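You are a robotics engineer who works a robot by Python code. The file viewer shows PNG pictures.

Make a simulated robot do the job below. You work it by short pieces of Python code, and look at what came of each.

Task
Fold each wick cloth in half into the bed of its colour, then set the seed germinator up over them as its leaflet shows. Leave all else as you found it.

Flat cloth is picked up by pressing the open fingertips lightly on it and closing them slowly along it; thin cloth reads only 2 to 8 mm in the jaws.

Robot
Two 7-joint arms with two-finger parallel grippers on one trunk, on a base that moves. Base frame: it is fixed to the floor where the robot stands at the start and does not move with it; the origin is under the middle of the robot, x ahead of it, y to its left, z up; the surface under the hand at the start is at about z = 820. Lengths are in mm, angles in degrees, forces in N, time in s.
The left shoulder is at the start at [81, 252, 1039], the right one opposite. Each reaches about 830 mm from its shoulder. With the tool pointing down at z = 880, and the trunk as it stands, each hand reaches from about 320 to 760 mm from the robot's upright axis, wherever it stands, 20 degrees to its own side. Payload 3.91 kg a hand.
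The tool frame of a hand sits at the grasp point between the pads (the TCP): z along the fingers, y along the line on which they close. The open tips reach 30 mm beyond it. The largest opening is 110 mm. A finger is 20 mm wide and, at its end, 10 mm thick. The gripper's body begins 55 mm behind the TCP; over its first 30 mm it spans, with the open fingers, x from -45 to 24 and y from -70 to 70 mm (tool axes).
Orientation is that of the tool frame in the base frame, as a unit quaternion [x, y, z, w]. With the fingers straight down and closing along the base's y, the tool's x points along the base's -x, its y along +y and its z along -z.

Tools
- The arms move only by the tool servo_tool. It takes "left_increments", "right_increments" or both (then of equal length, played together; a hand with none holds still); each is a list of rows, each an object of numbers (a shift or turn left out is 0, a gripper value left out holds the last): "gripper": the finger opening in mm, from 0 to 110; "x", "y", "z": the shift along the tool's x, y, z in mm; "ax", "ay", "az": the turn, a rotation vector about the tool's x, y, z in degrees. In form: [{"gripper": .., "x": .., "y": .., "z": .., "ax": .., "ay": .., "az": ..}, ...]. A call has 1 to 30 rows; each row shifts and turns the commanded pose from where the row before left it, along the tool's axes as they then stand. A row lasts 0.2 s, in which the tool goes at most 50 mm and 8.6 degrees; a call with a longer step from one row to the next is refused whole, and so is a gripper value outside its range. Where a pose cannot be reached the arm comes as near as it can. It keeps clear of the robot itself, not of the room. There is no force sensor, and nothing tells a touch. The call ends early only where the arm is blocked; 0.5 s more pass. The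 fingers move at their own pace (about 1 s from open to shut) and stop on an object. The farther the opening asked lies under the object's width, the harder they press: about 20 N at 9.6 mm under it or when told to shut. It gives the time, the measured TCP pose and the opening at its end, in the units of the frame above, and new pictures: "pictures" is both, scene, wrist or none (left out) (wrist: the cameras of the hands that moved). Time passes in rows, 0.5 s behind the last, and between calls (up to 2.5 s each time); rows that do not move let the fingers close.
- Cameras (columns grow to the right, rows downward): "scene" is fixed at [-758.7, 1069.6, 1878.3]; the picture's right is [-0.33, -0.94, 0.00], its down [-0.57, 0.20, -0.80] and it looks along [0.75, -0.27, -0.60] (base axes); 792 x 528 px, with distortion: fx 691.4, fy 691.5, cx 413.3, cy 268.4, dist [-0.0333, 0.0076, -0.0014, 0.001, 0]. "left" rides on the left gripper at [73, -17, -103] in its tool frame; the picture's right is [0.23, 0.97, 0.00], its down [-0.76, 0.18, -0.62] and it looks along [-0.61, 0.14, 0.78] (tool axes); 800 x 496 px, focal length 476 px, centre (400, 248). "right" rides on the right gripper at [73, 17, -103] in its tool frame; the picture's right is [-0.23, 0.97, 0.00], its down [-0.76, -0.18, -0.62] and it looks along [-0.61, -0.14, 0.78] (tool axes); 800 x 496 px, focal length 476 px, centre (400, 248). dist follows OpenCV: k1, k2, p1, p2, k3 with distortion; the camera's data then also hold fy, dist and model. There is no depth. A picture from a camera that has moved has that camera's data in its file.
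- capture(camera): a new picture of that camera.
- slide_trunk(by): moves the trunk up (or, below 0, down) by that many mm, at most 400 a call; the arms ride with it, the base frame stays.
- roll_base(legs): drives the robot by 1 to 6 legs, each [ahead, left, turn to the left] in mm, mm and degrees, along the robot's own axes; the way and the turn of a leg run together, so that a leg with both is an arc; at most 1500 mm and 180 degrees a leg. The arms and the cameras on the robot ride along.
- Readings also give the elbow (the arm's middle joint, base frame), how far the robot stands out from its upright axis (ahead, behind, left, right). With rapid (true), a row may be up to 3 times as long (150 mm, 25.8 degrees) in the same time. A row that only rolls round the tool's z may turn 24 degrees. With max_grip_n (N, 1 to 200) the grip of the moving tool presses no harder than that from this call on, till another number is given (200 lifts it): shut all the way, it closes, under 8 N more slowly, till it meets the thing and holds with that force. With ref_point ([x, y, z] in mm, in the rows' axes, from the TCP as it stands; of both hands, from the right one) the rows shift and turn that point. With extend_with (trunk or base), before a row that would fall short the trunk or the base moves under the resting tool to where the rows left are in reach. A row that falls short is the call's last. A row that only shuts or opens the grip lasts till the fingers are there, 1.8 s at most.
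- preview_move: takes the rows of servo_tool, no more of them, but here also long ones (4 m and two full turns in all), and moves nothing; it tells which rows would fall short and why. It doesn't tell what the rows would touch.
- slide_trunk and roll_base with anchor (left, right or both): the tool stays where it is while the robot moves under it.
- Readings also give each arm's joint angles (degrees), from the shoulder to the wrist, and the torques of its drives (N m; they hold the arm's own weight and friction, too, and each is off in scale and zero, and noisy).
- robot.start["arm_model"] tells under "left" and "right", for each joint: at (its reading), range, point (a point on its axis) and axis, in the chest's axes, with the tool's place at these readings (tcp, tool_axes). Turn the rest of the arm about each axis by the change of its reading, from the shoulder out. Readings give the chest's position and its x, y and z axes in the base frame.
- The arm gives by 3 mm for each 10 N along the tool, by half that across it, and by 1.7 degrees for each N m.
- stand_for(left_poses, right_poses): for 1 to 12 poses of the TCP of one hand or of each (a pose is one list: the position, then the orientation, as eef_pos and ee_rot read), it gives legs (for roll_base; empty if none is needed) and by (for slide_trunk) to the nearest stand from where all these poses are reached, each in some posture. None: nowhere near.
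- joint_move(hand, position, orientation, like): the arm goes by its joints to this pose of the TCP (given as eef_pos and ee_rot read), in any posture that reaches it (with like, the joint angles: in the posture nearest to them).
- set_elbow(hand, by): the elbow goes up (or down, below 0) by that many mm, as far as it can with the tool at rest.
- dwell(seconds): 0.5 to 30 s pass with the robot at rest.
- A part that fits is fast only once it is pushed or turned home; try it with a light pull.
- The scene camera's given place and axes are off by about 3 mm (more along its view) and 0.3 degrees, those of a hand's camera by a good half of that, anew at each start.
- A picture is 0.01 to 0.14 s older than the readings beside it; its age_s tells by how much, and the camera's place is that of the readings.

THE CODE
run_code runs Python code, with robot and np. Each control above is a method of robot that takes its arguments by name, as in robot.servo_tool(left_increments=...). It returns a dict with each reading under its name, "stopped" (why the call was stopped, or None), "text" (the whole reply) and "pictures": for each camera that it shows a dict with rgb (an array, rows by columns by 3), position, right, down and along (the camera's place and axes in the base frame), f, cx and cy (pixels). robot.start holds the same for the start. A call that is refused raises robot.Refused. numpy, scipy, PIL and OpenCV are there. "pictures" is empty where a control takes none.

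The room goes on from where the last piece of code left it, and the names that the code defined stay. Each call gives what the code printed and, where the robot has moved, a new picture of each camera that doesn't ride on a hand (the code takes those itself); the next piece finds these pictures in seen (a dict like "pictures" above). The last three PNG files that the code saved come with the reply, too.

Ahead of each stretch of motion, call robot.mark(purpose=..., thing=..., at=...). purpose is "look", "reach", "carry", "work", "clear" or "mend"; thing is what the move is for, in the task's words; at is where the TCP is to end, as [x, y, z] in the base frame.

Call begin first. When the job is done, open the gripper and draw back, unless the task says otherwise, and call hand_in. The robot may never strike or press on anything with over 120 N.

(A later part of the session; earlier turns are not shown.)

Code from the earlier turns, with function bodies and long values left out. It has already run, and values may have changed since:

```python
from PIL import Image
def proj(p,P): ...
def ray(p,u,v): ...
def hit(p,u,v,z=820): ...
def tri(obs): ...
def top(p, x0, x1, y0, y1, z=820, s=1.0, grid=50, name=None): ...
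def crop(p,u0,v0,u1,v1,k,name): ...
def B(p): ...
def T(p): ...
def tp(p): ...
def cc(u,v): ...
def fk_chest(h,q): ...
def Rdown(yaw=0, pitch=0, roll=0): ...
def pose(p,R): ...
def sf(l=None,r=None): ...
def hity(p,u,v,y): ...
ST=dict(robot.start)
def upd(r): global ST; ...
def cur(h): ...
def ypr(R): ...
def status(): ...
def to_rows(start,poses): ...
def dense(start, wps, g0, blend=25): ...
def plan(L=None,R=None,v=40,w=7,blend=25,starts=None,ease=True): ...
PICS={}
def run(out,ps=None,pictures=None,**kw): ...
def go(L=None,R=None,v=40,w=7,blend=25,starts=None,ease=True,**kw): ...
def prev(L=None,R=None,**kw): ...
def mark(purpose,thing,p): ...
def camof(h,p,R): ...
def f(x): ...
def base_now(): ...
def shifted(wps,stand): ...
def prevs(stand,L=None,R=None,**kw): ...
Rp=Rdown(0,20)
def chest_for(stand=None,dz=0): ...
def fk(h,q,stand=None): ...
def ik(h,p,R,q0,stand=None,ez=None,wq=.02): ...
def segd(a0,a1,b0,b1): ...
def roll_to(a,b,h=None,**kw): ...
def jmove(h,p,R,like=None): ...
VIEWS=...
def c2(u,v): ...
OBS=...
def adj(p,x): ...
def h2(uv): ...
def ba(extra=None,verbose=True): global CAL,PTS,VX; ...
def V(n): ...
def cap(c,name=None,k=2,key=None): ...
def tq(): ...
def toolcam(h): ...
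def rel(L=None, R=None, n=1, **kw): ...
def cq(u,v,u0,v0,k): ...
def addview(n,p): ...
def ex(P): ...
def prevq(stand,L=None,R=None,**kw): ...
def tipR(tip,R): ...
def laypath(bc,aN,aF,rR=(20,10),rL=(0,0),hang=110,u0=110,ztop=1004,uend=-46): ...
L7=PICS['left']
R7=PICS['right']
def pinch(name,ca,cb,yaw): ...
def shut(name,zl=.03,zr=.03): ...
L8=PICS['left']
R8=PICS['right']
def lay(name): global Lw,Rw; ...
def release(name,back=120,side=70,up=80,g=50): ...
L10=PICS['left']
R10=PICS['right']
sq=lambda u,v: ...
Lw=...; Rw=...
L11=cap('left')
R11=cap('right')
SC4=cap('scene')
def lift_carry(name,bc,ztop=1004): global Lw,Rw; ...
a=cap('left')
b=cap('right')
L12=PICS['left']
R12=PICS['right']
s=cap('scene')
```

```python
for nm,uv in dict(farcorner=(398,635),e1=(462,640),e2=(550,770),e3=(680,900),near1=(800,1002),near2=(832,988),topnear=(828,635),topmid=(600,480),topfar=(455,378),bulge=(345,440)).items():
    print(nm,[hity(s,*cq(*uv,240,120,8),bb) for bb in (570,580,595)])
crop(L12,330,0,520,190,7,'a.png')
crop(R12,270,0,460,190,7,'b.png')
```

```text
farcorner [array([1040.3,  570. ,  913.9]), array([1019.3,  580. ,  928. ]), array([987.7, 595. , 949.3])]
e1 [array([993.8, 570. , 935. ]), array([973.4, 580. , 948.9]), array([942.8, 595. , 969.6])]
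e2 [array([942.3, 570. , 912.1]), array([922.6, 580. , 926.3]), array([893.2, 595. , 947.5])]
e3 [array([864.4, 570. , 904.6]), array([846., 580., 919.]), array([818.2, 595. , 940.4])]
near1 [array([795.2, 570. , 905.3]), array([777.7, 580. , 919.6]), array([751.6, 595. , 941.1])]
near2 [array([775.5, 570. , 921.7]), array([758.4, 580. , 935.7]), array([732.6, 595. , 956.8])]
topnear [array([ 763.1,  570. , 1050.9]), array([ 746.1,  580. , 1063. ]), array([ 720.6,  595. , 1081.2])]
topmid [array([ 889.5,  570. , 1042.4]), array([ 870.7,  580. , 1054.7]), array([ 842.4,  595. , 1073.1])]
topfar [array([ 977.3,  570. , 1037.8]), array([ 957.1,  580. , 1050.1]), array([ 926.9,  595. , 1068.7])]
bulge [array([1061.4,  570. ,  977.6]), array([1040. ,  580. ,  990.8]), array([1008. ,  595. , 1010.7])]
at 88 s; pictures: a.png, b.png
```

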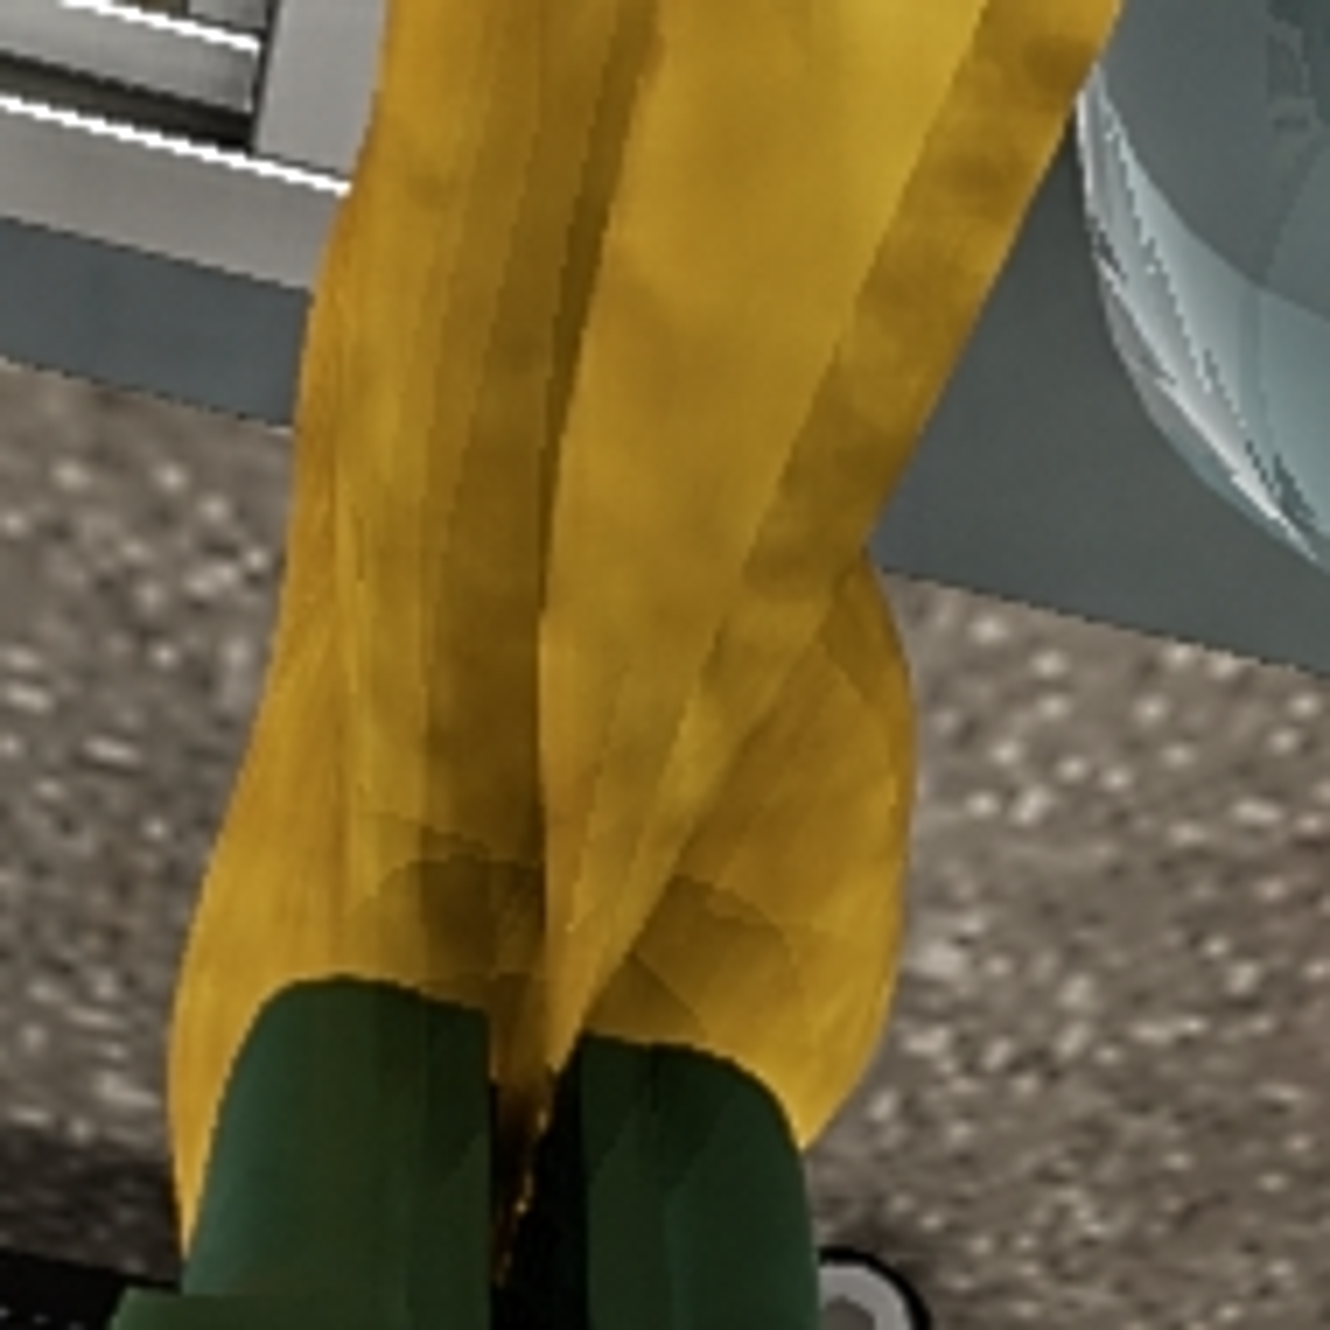

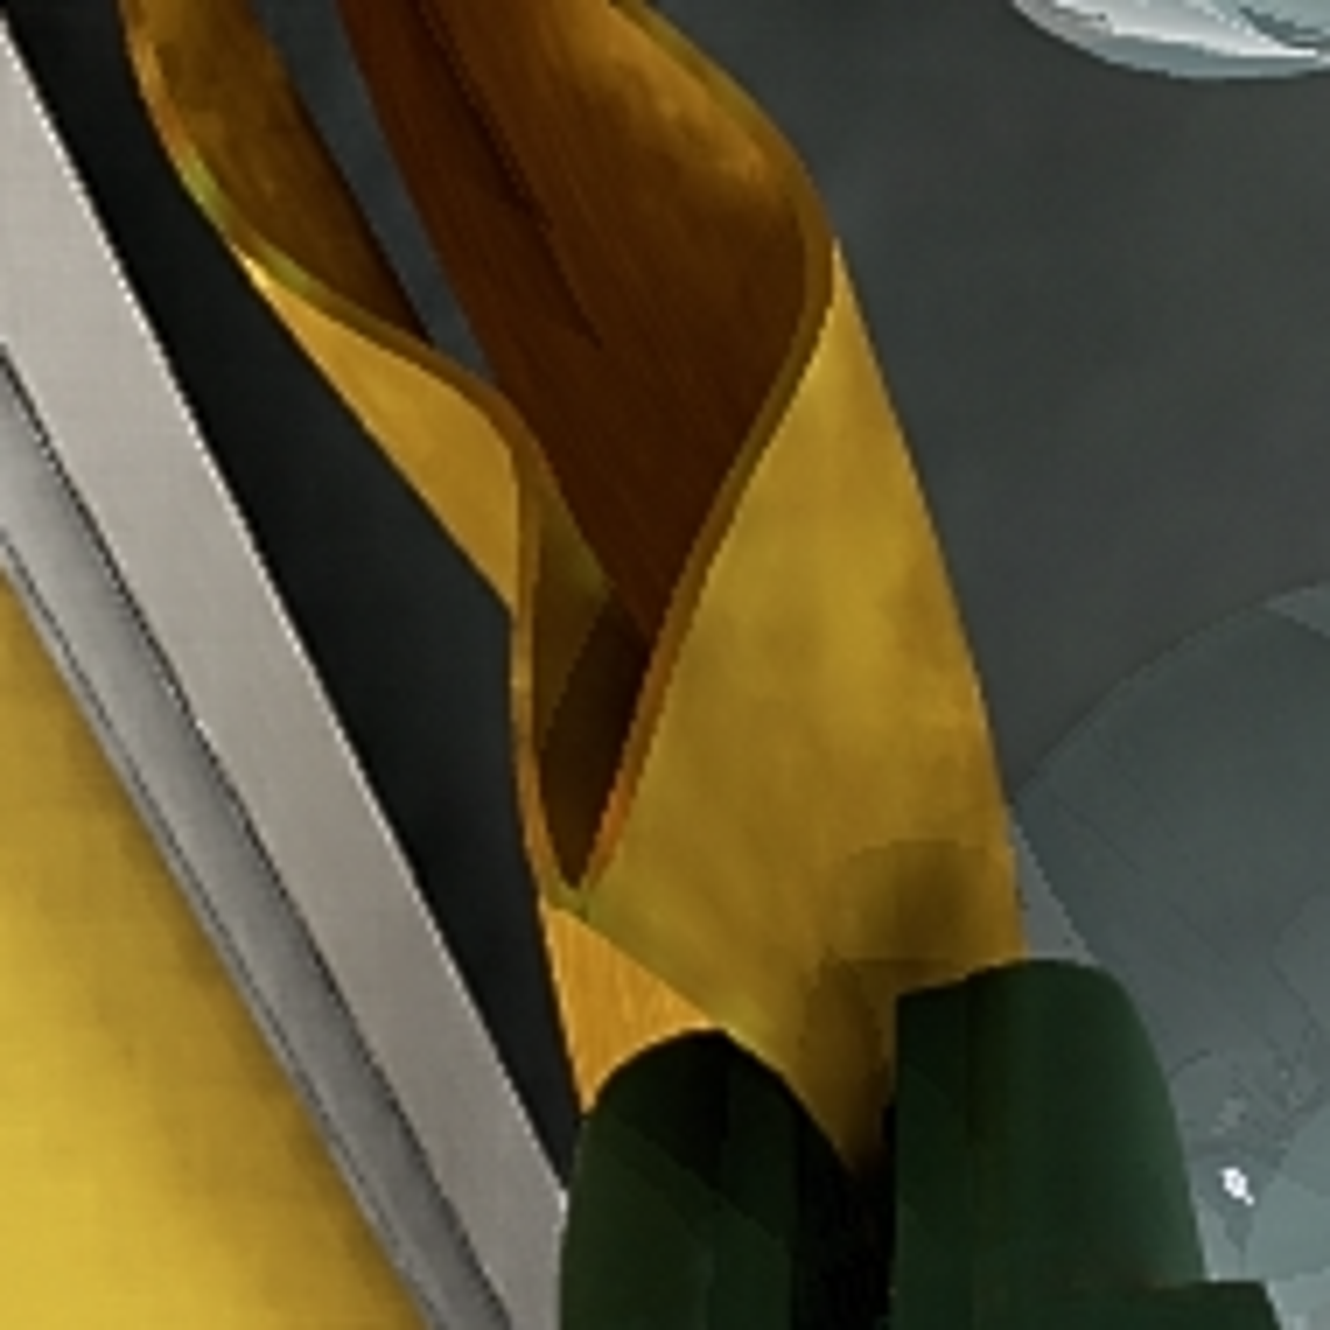

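```python
Lw,Rw=laypath(467.5,791.5,979,rL=(0,5),ztop=1040,hang=112,u0=114)
lay('yellow wick cloth')
a=cap('left','a.png');b=cap('right','b.png')
```

```text
20 rows: every row is in reach
left [979.1 418.1 889.2] ypr [ 0.1 20.   5.2] open 2.3 q [124.8   0.4 -83.9  35.4  66.7 -86.4  52.2] elb [ 704.3  628.4 1045.1]
right [791.6 417.9 887.5] ypr [-0.  19.9 10.3] open 2.4 q [118.7  11.4 -78.9  89.3  73.  -81.1  60.5] elb [ 545.6  142.7 1012.1]
base [241.2 547.8] rel head -18.1 chest [ 304.7  525.6 1048.3] trunk [-297.0, 217.0] t 92.2 stopped None
at 92 s; pictures: scene, a.png, b.png
```

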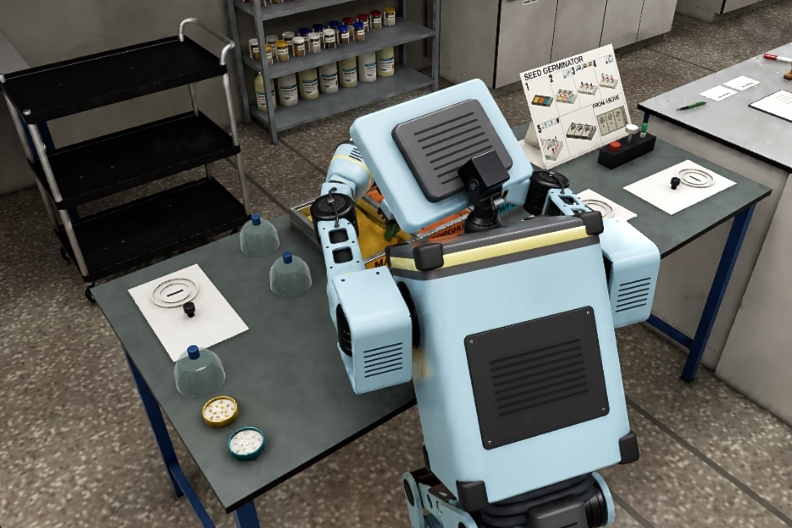

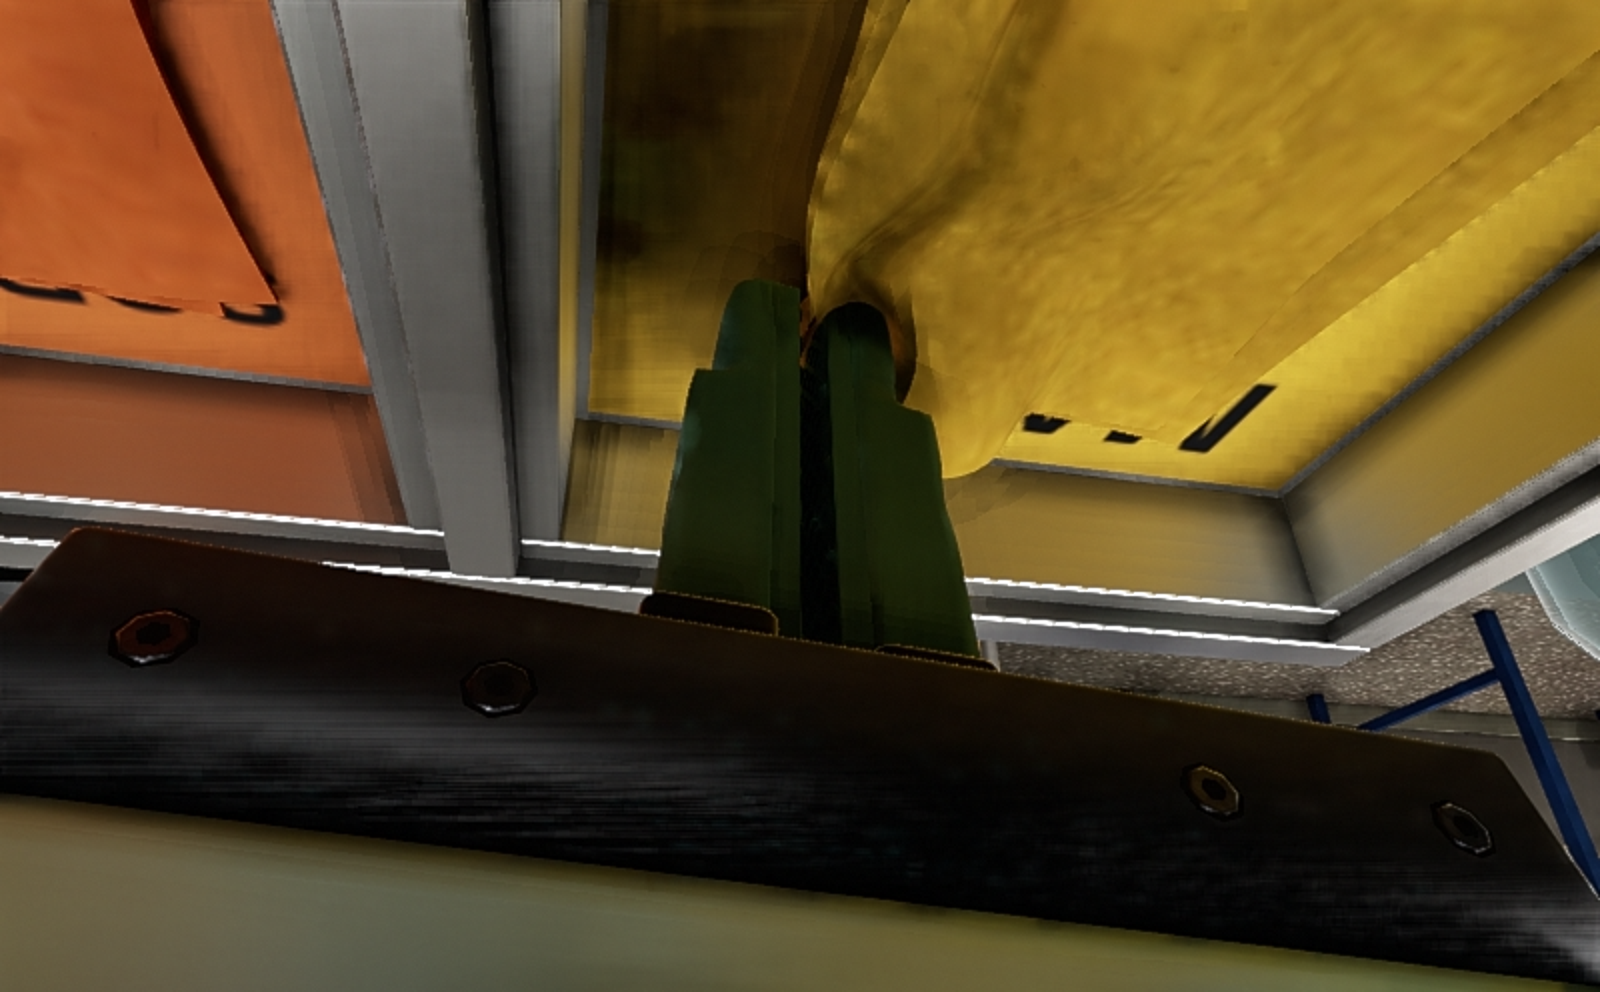

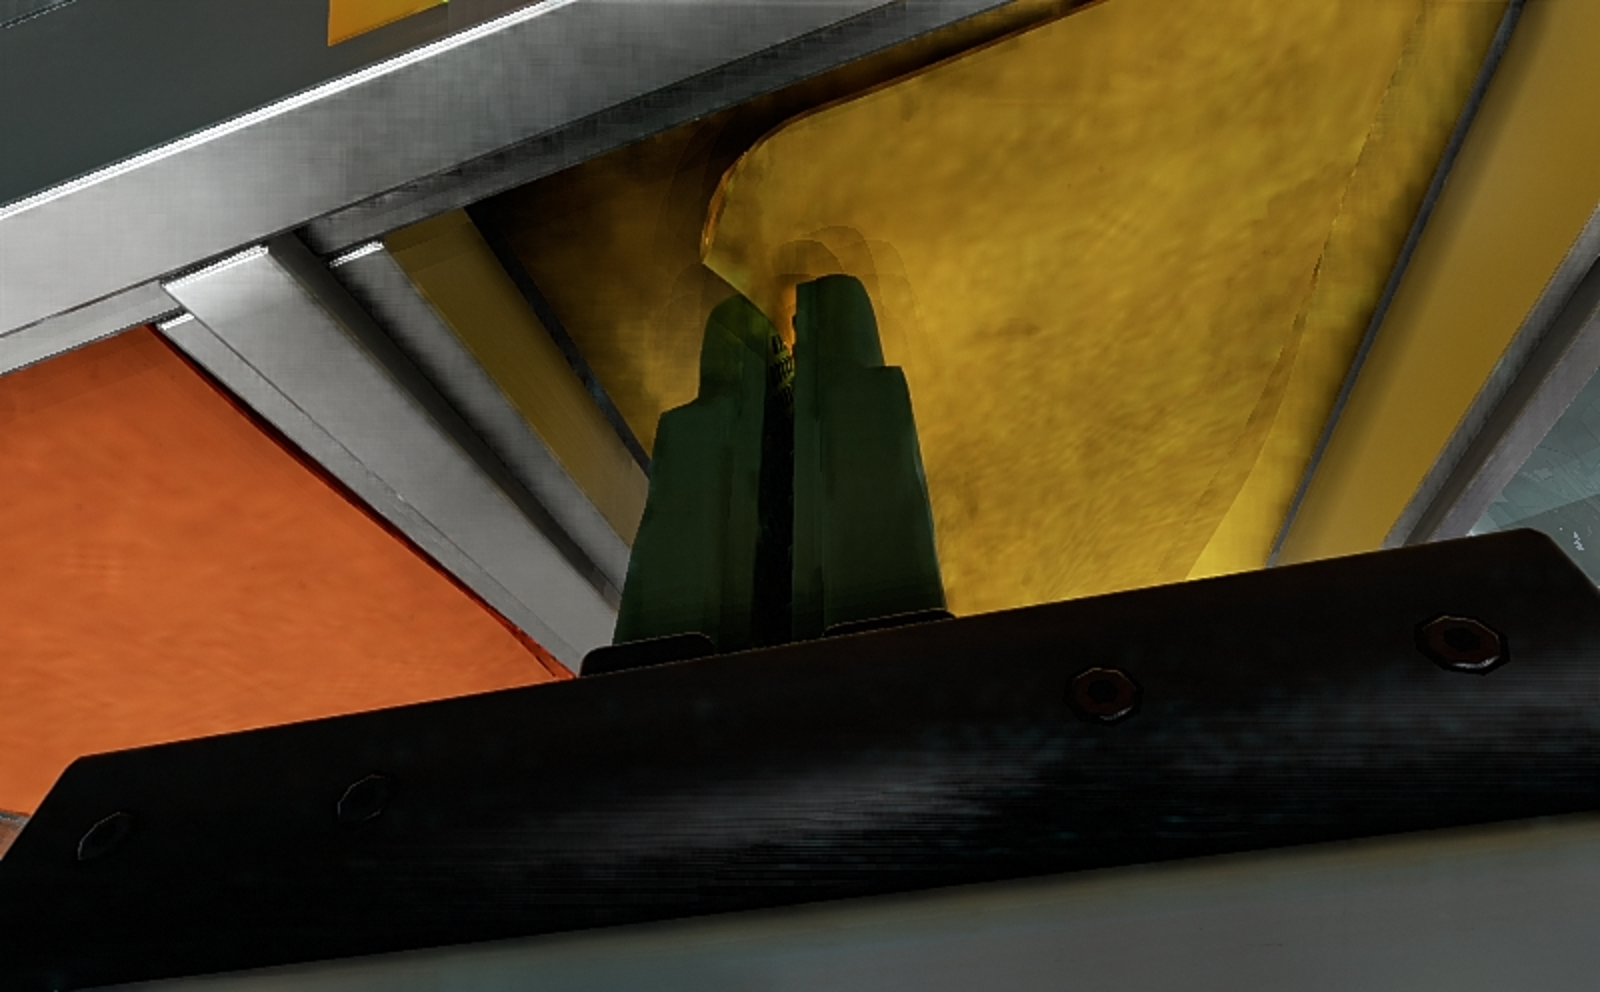

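```python
pl,Rl=cur('left');pr,Rr=cur('right')
mark('clear','yellow wick cloth',pr+[0,-5,25])
rows=[dict(gripper=16.)]
run(dict(left_increments=rows,right_increments=rows))
a0=cap('left')
go(L=[(pl+[0,-5,25],Rl,16)],R=[(pr+[0,-5,25],Rr,16)],v=12)
status()
a=cap('left','a.png');b=cap('right','b.png');Image.fromarray(a0['rgb']).save('c.png')
```

```text
left [978.8 415.6 915.3] ypr [ 0.1 20.   5.2] open 16.4 q [127.1  -1.6 -82.7  31.9  66.9 -88.1  50.1] elb [ 702.2  619.2 1060. ]
right [790.5 411.9 914.9] ypr [-0.2 19.8 10.3] open 16.4 q [120.7  11.8 -76.8  89.2  75.1 -83.4  59.7] elb [ 541.8  138.5 1025. ]
base [241.2 547.8] rel head -18.1 chest [ 304.8  525.7 1048.3] trunk [-297.0, 217.0] t 93.8 stopped None
at 94 s; pictures: scene, a.png, b.png, c.png
```

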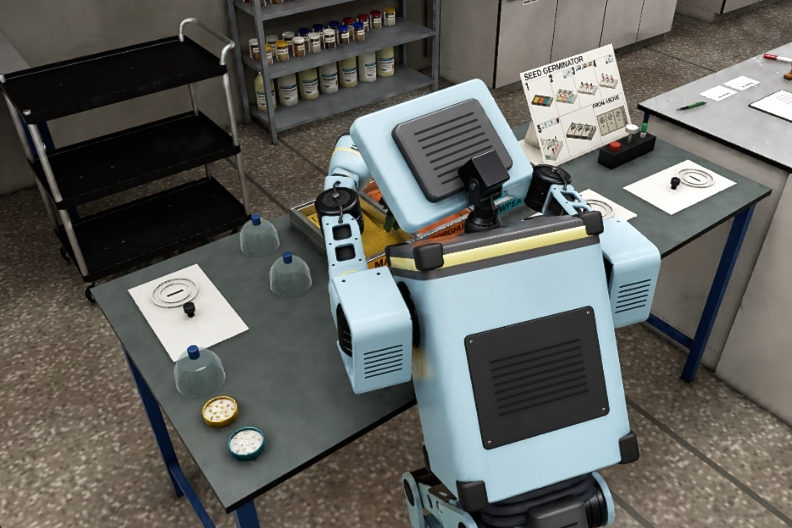

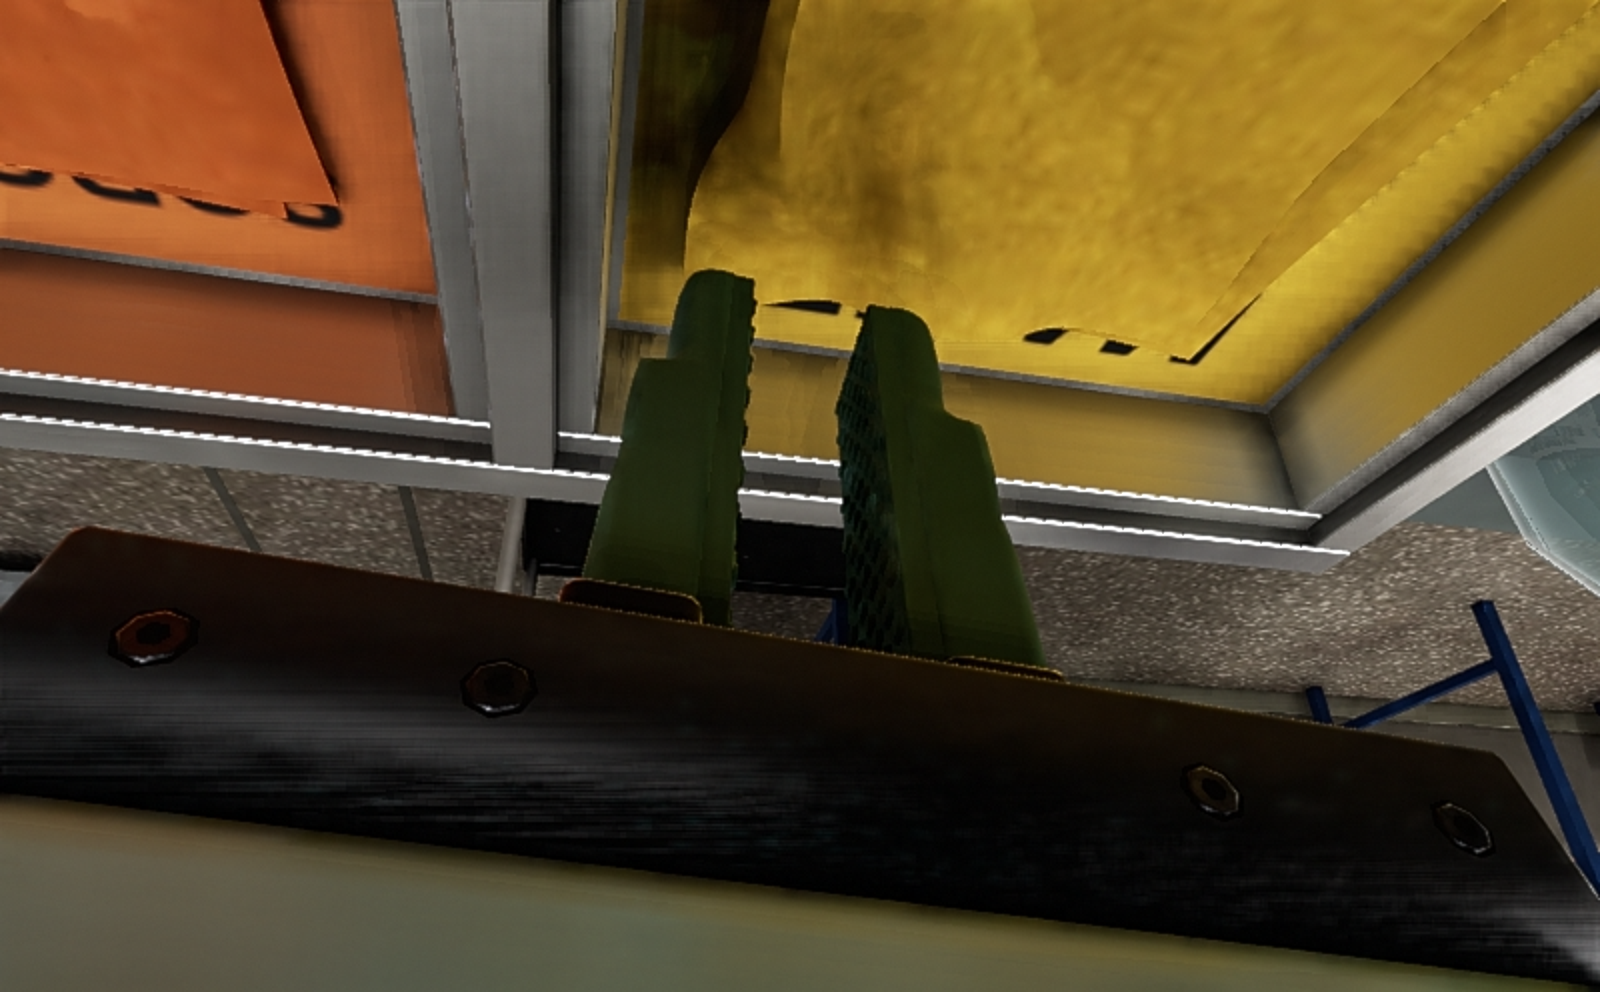

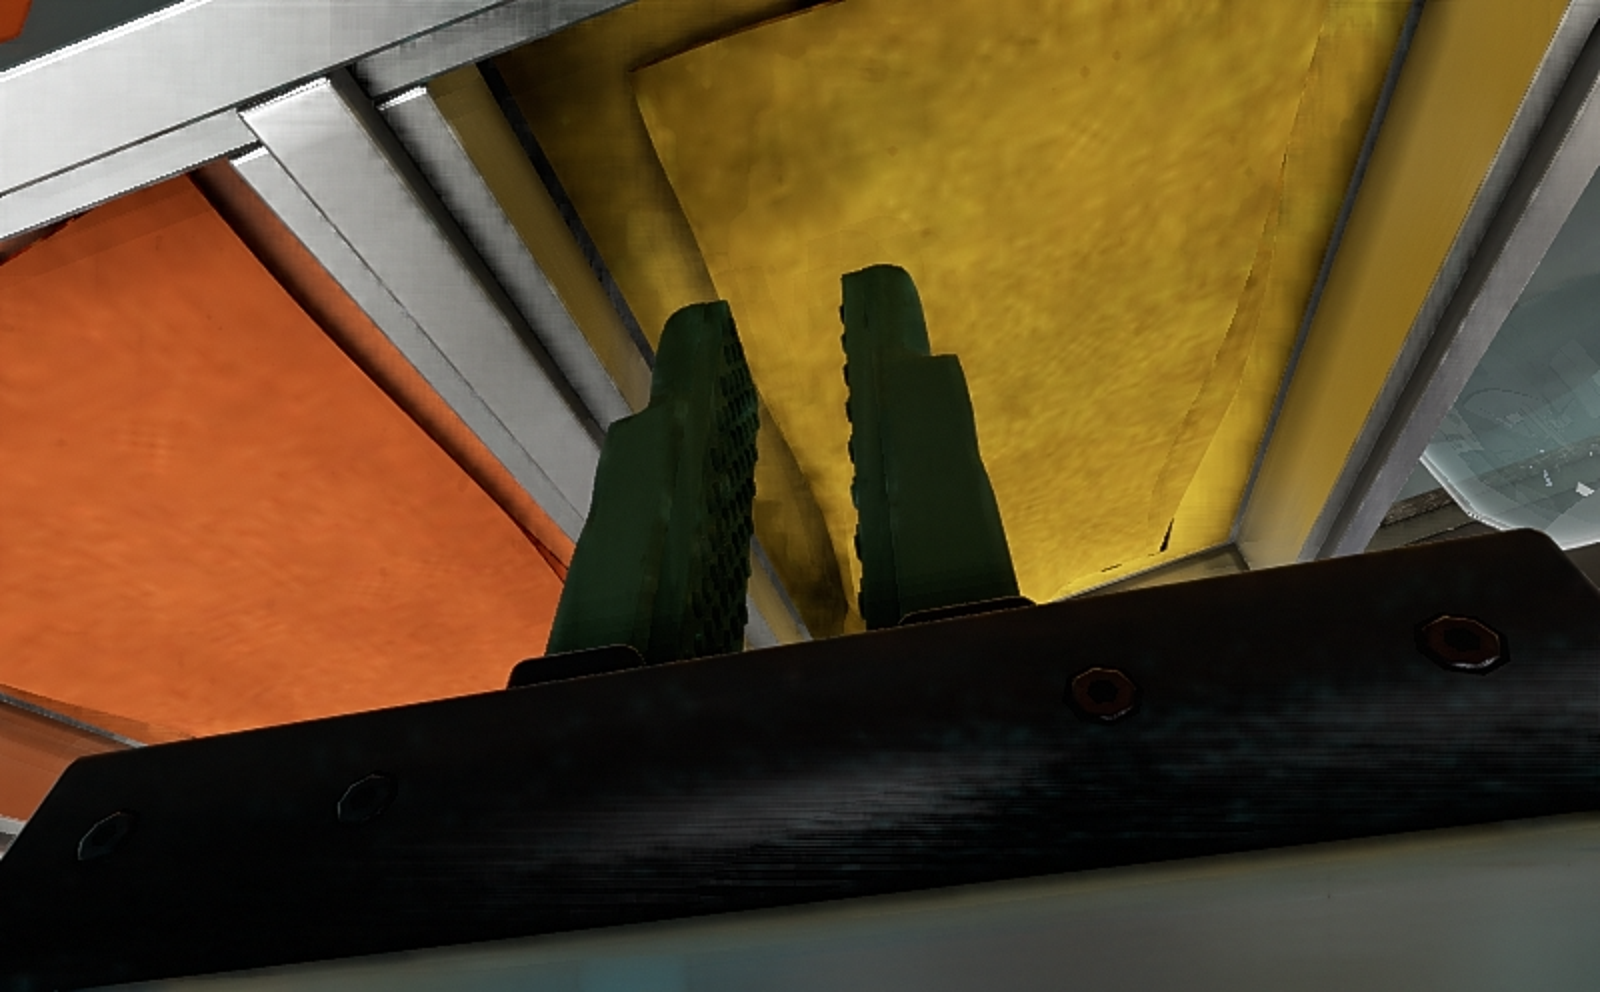

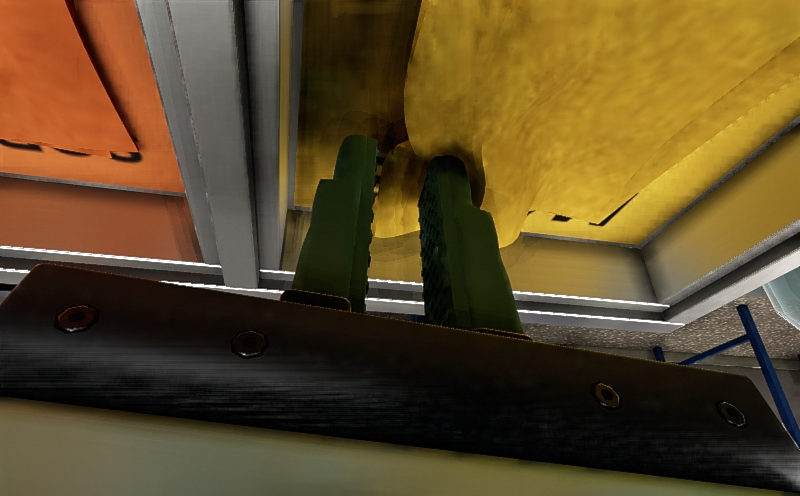

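```python
L13=cap('left');R13=cap('right')
a=top(L13,740,1060,360,590,z=852,s=3.3,grid=20);b=top(R13,740,1060,360,590,z=852,s=3.3,grid=20)
Image.fromarray(np.hstack([a,b])).save('a.png')
top(L10,980,1080,100,590,z=880.2,s=3.6,grid=10,name='b.png')
a=top(R10,715,790,100,500,z=880.2,s=4,grid=10);b=top(R7,715,790,-120,280,z=880.2,s=4,grid=10);c=top(L7,1005,1080,-120,280,z=880.2,s=4,grid=10)
Image.fromarray(np.vstack([a,b,c])).save('c.png')
```

```text
at 94 s; pictures: a.png, b.png, c.png
```

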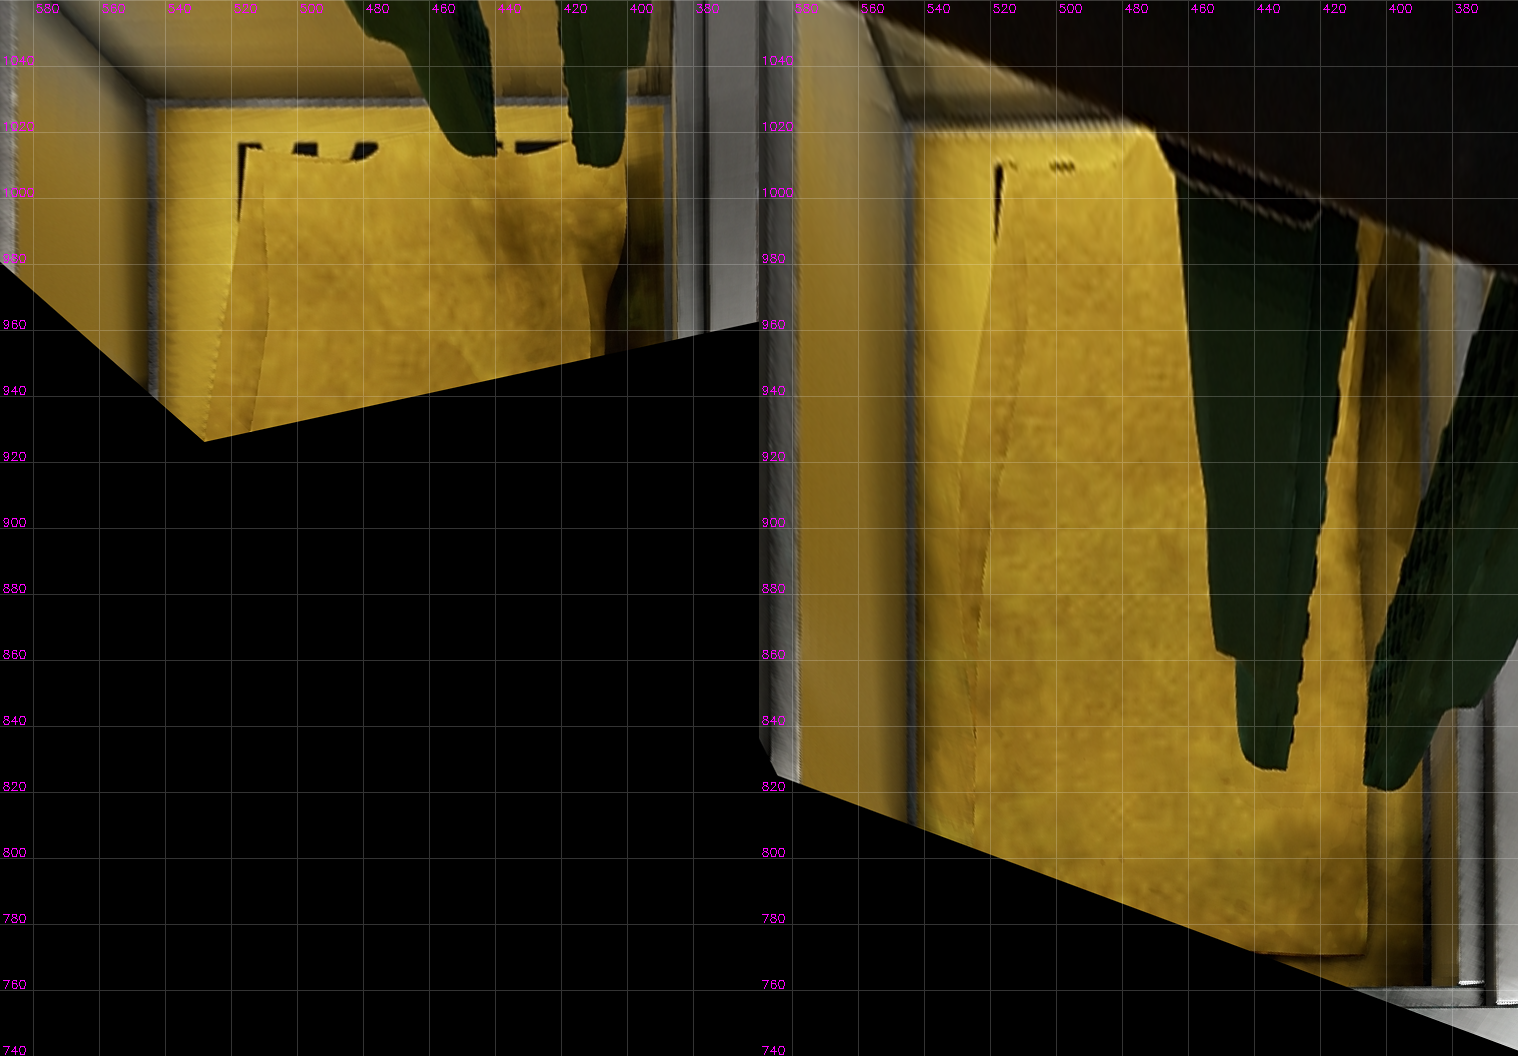

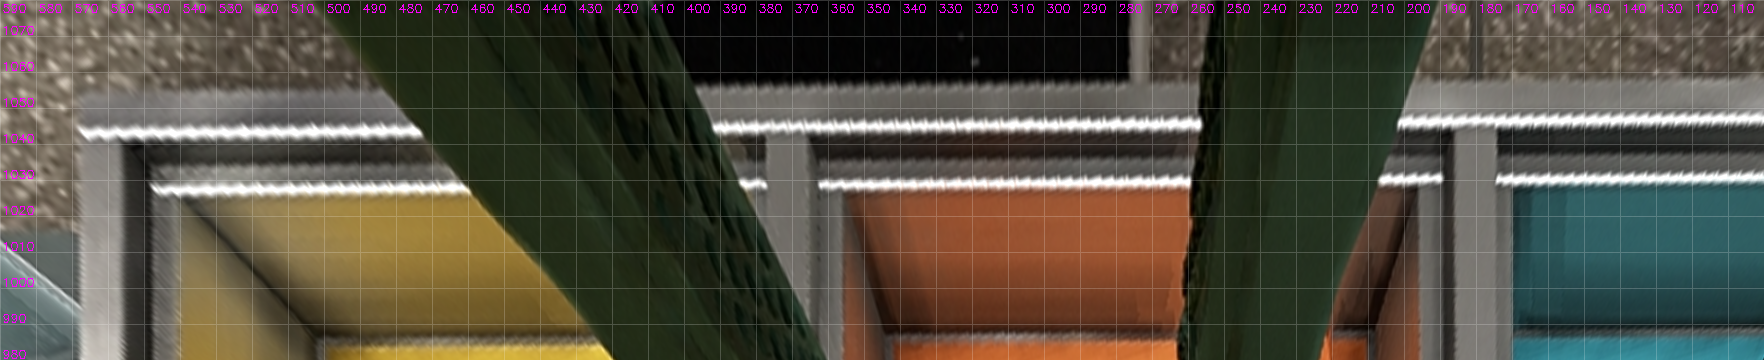

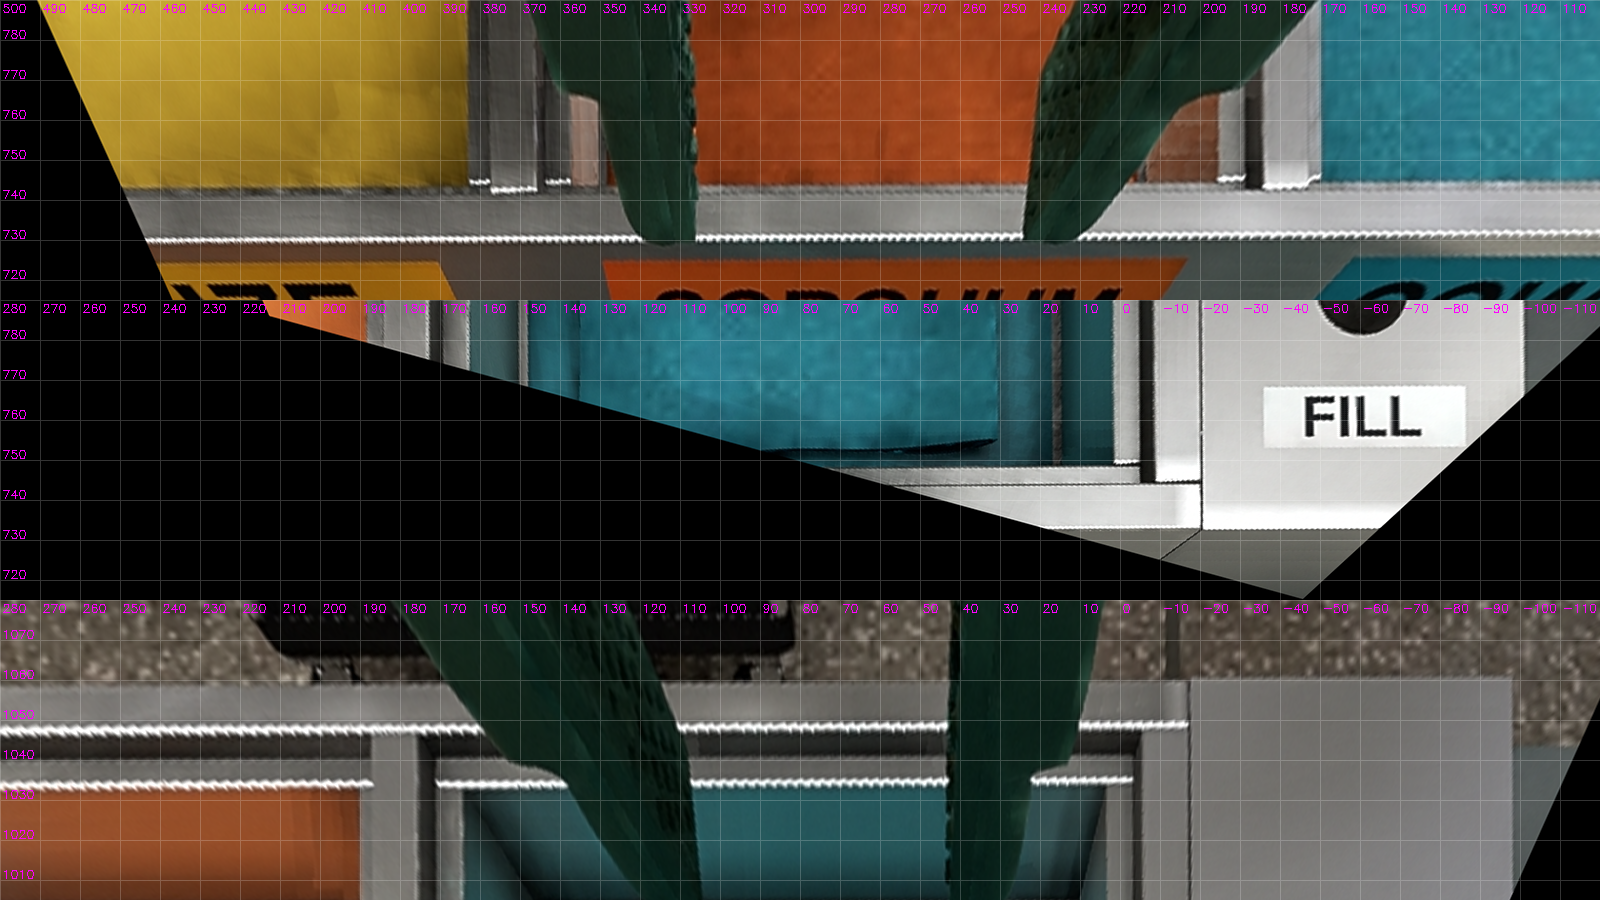

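```python
for n,p in dict(L7=L7,R7=R7,L8=L8,R8=R8,L10=L10,R10=R10,L11=L11,R11=R11,L12=L12,R12=R12,L13=L13,R13=R13).items(): addview(n,p)
VIEWS['S4']=('scene',SC4['raw'])
def x2(u,v): return (2*u+.5,2*v+.5)
OBS['p1NR']=dict(L11=x2(440,141),R11=x2(497,260),S0=x2(*sq(695,669)))
OBS['p1NL']=dict(L11=x2(683,198),R11=x2(698,229),S0=x2(*sq(318,836)))
OBS['p1FR']=dict(R12=(1200,146),L12=(1498,148),S0=x2(*sq(434,342)),R8=x2(*cq(1456,54,580,0,7)))
OBS['d1']=dict(L12=(1146,153),R12=(998,379),R8=x2(*cq(984,808,580,0,7)),S0=x2(*sq(729,106)))
OBS['yFL'].update(L11=x2(660,59),R11=x2(612,185))
OBS['hF'].update(R7=(260,336));OBS['hT'].update(R7=(459,517),R10=(64,696))
OBS['sBR'].update(R10=(469,249));OBS['sTR'].update(R10=(455,342));OBS['sBL'].update(R10=(1028,120));OBS['sTL'].update(R10=(1054,213))
OBS['mBR'].update(R10=(1201,76));OBS['mTR'].update(R10=(1246,172))
OBS['flT'].update(L7=(533,239));OBS['flO'].update(L10=(884,468));OBS['flY']=dict(L10=(1348,556),L8=(1299,171),R8=(1090,292),L13=(1268,412))
OBS['k2']=dict(R5=(243,442),R3=(183,664))
ba(ex)
crop(V('R3'),50,270,140,360,10,'a.png');crop(V('R5'),80,165,170,255,10,'b.png')
a=Image.open('a.png');b=Image.open('b.png');Image.fromarray(np.hstack([a,b])).save('a.png')
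top(V('S4'),380,1000,-680,120,z=824.5,s=2,grid=20,name='b.png');
```

```text
scene [-0.72, -1.27, -0.5, -0.42, -0.04, -0.11]
left [0.33, -0.42, -3.03, -0.06, 0.21, -0.07]
right [0.19, -0.25, -1.25, -0.11, 0.05, -0.12]
tFL [660.9 338.8 824.5]
tNL [409.5 340.9 822.9]
tNR [411.1  92.2 823.2]
oFR [652.1 380.9 823. ]
oNR [401.1 400.2 822.9]
oFL [667.1 630.  823.4]
oNL [417.  648.5 823.3]
yFR [661.6 691.3 823.1]
yFL [655.8 940.5 823.3]
sBR [727.6 200.2 843.6]
sTR [727.4 200.3 876.7]
sBL [727.3 349.6 842.5]
mBR [726.4 391.1 843.1]
mTR [727.3 391.3 876.1]
hL [955.  -58.4 880.3]
hT [874.8 -58.6 880.6]
lfTL [ 994.2 -202.1 1086.1]
lfTR [ 997.4 -625.  1086.1]
p2NR [ 514.6 -224.1  823.8]
sTL [726.8 348.9 876.5]
hF [790.3 -59.3 880.5]
p2NL [514.8  77.7 823.9]
p2FL [691.5  77.6 823.1]
flT [1042.2    1.9  845.1]
cTR [729.6   8.8 874.9]
flO [1035.8  357.1  848.6]
ldO [1036.3  359.2  875.8]
rcO [1042.3  364.3  881. ]
flY [1036.9  550.6  847. ]
p1NR [746.4 850.6 821.8]
p1NL [ 747.8 1028.5  823.4]
p1FR [1045.   845.6  824.9]
d1 [1024.1  678.3  911.6]
k2 [604.2 -43.7 853.1]
cost 62.19024832638117
at 94 s; pictures: a.png, b.png
```

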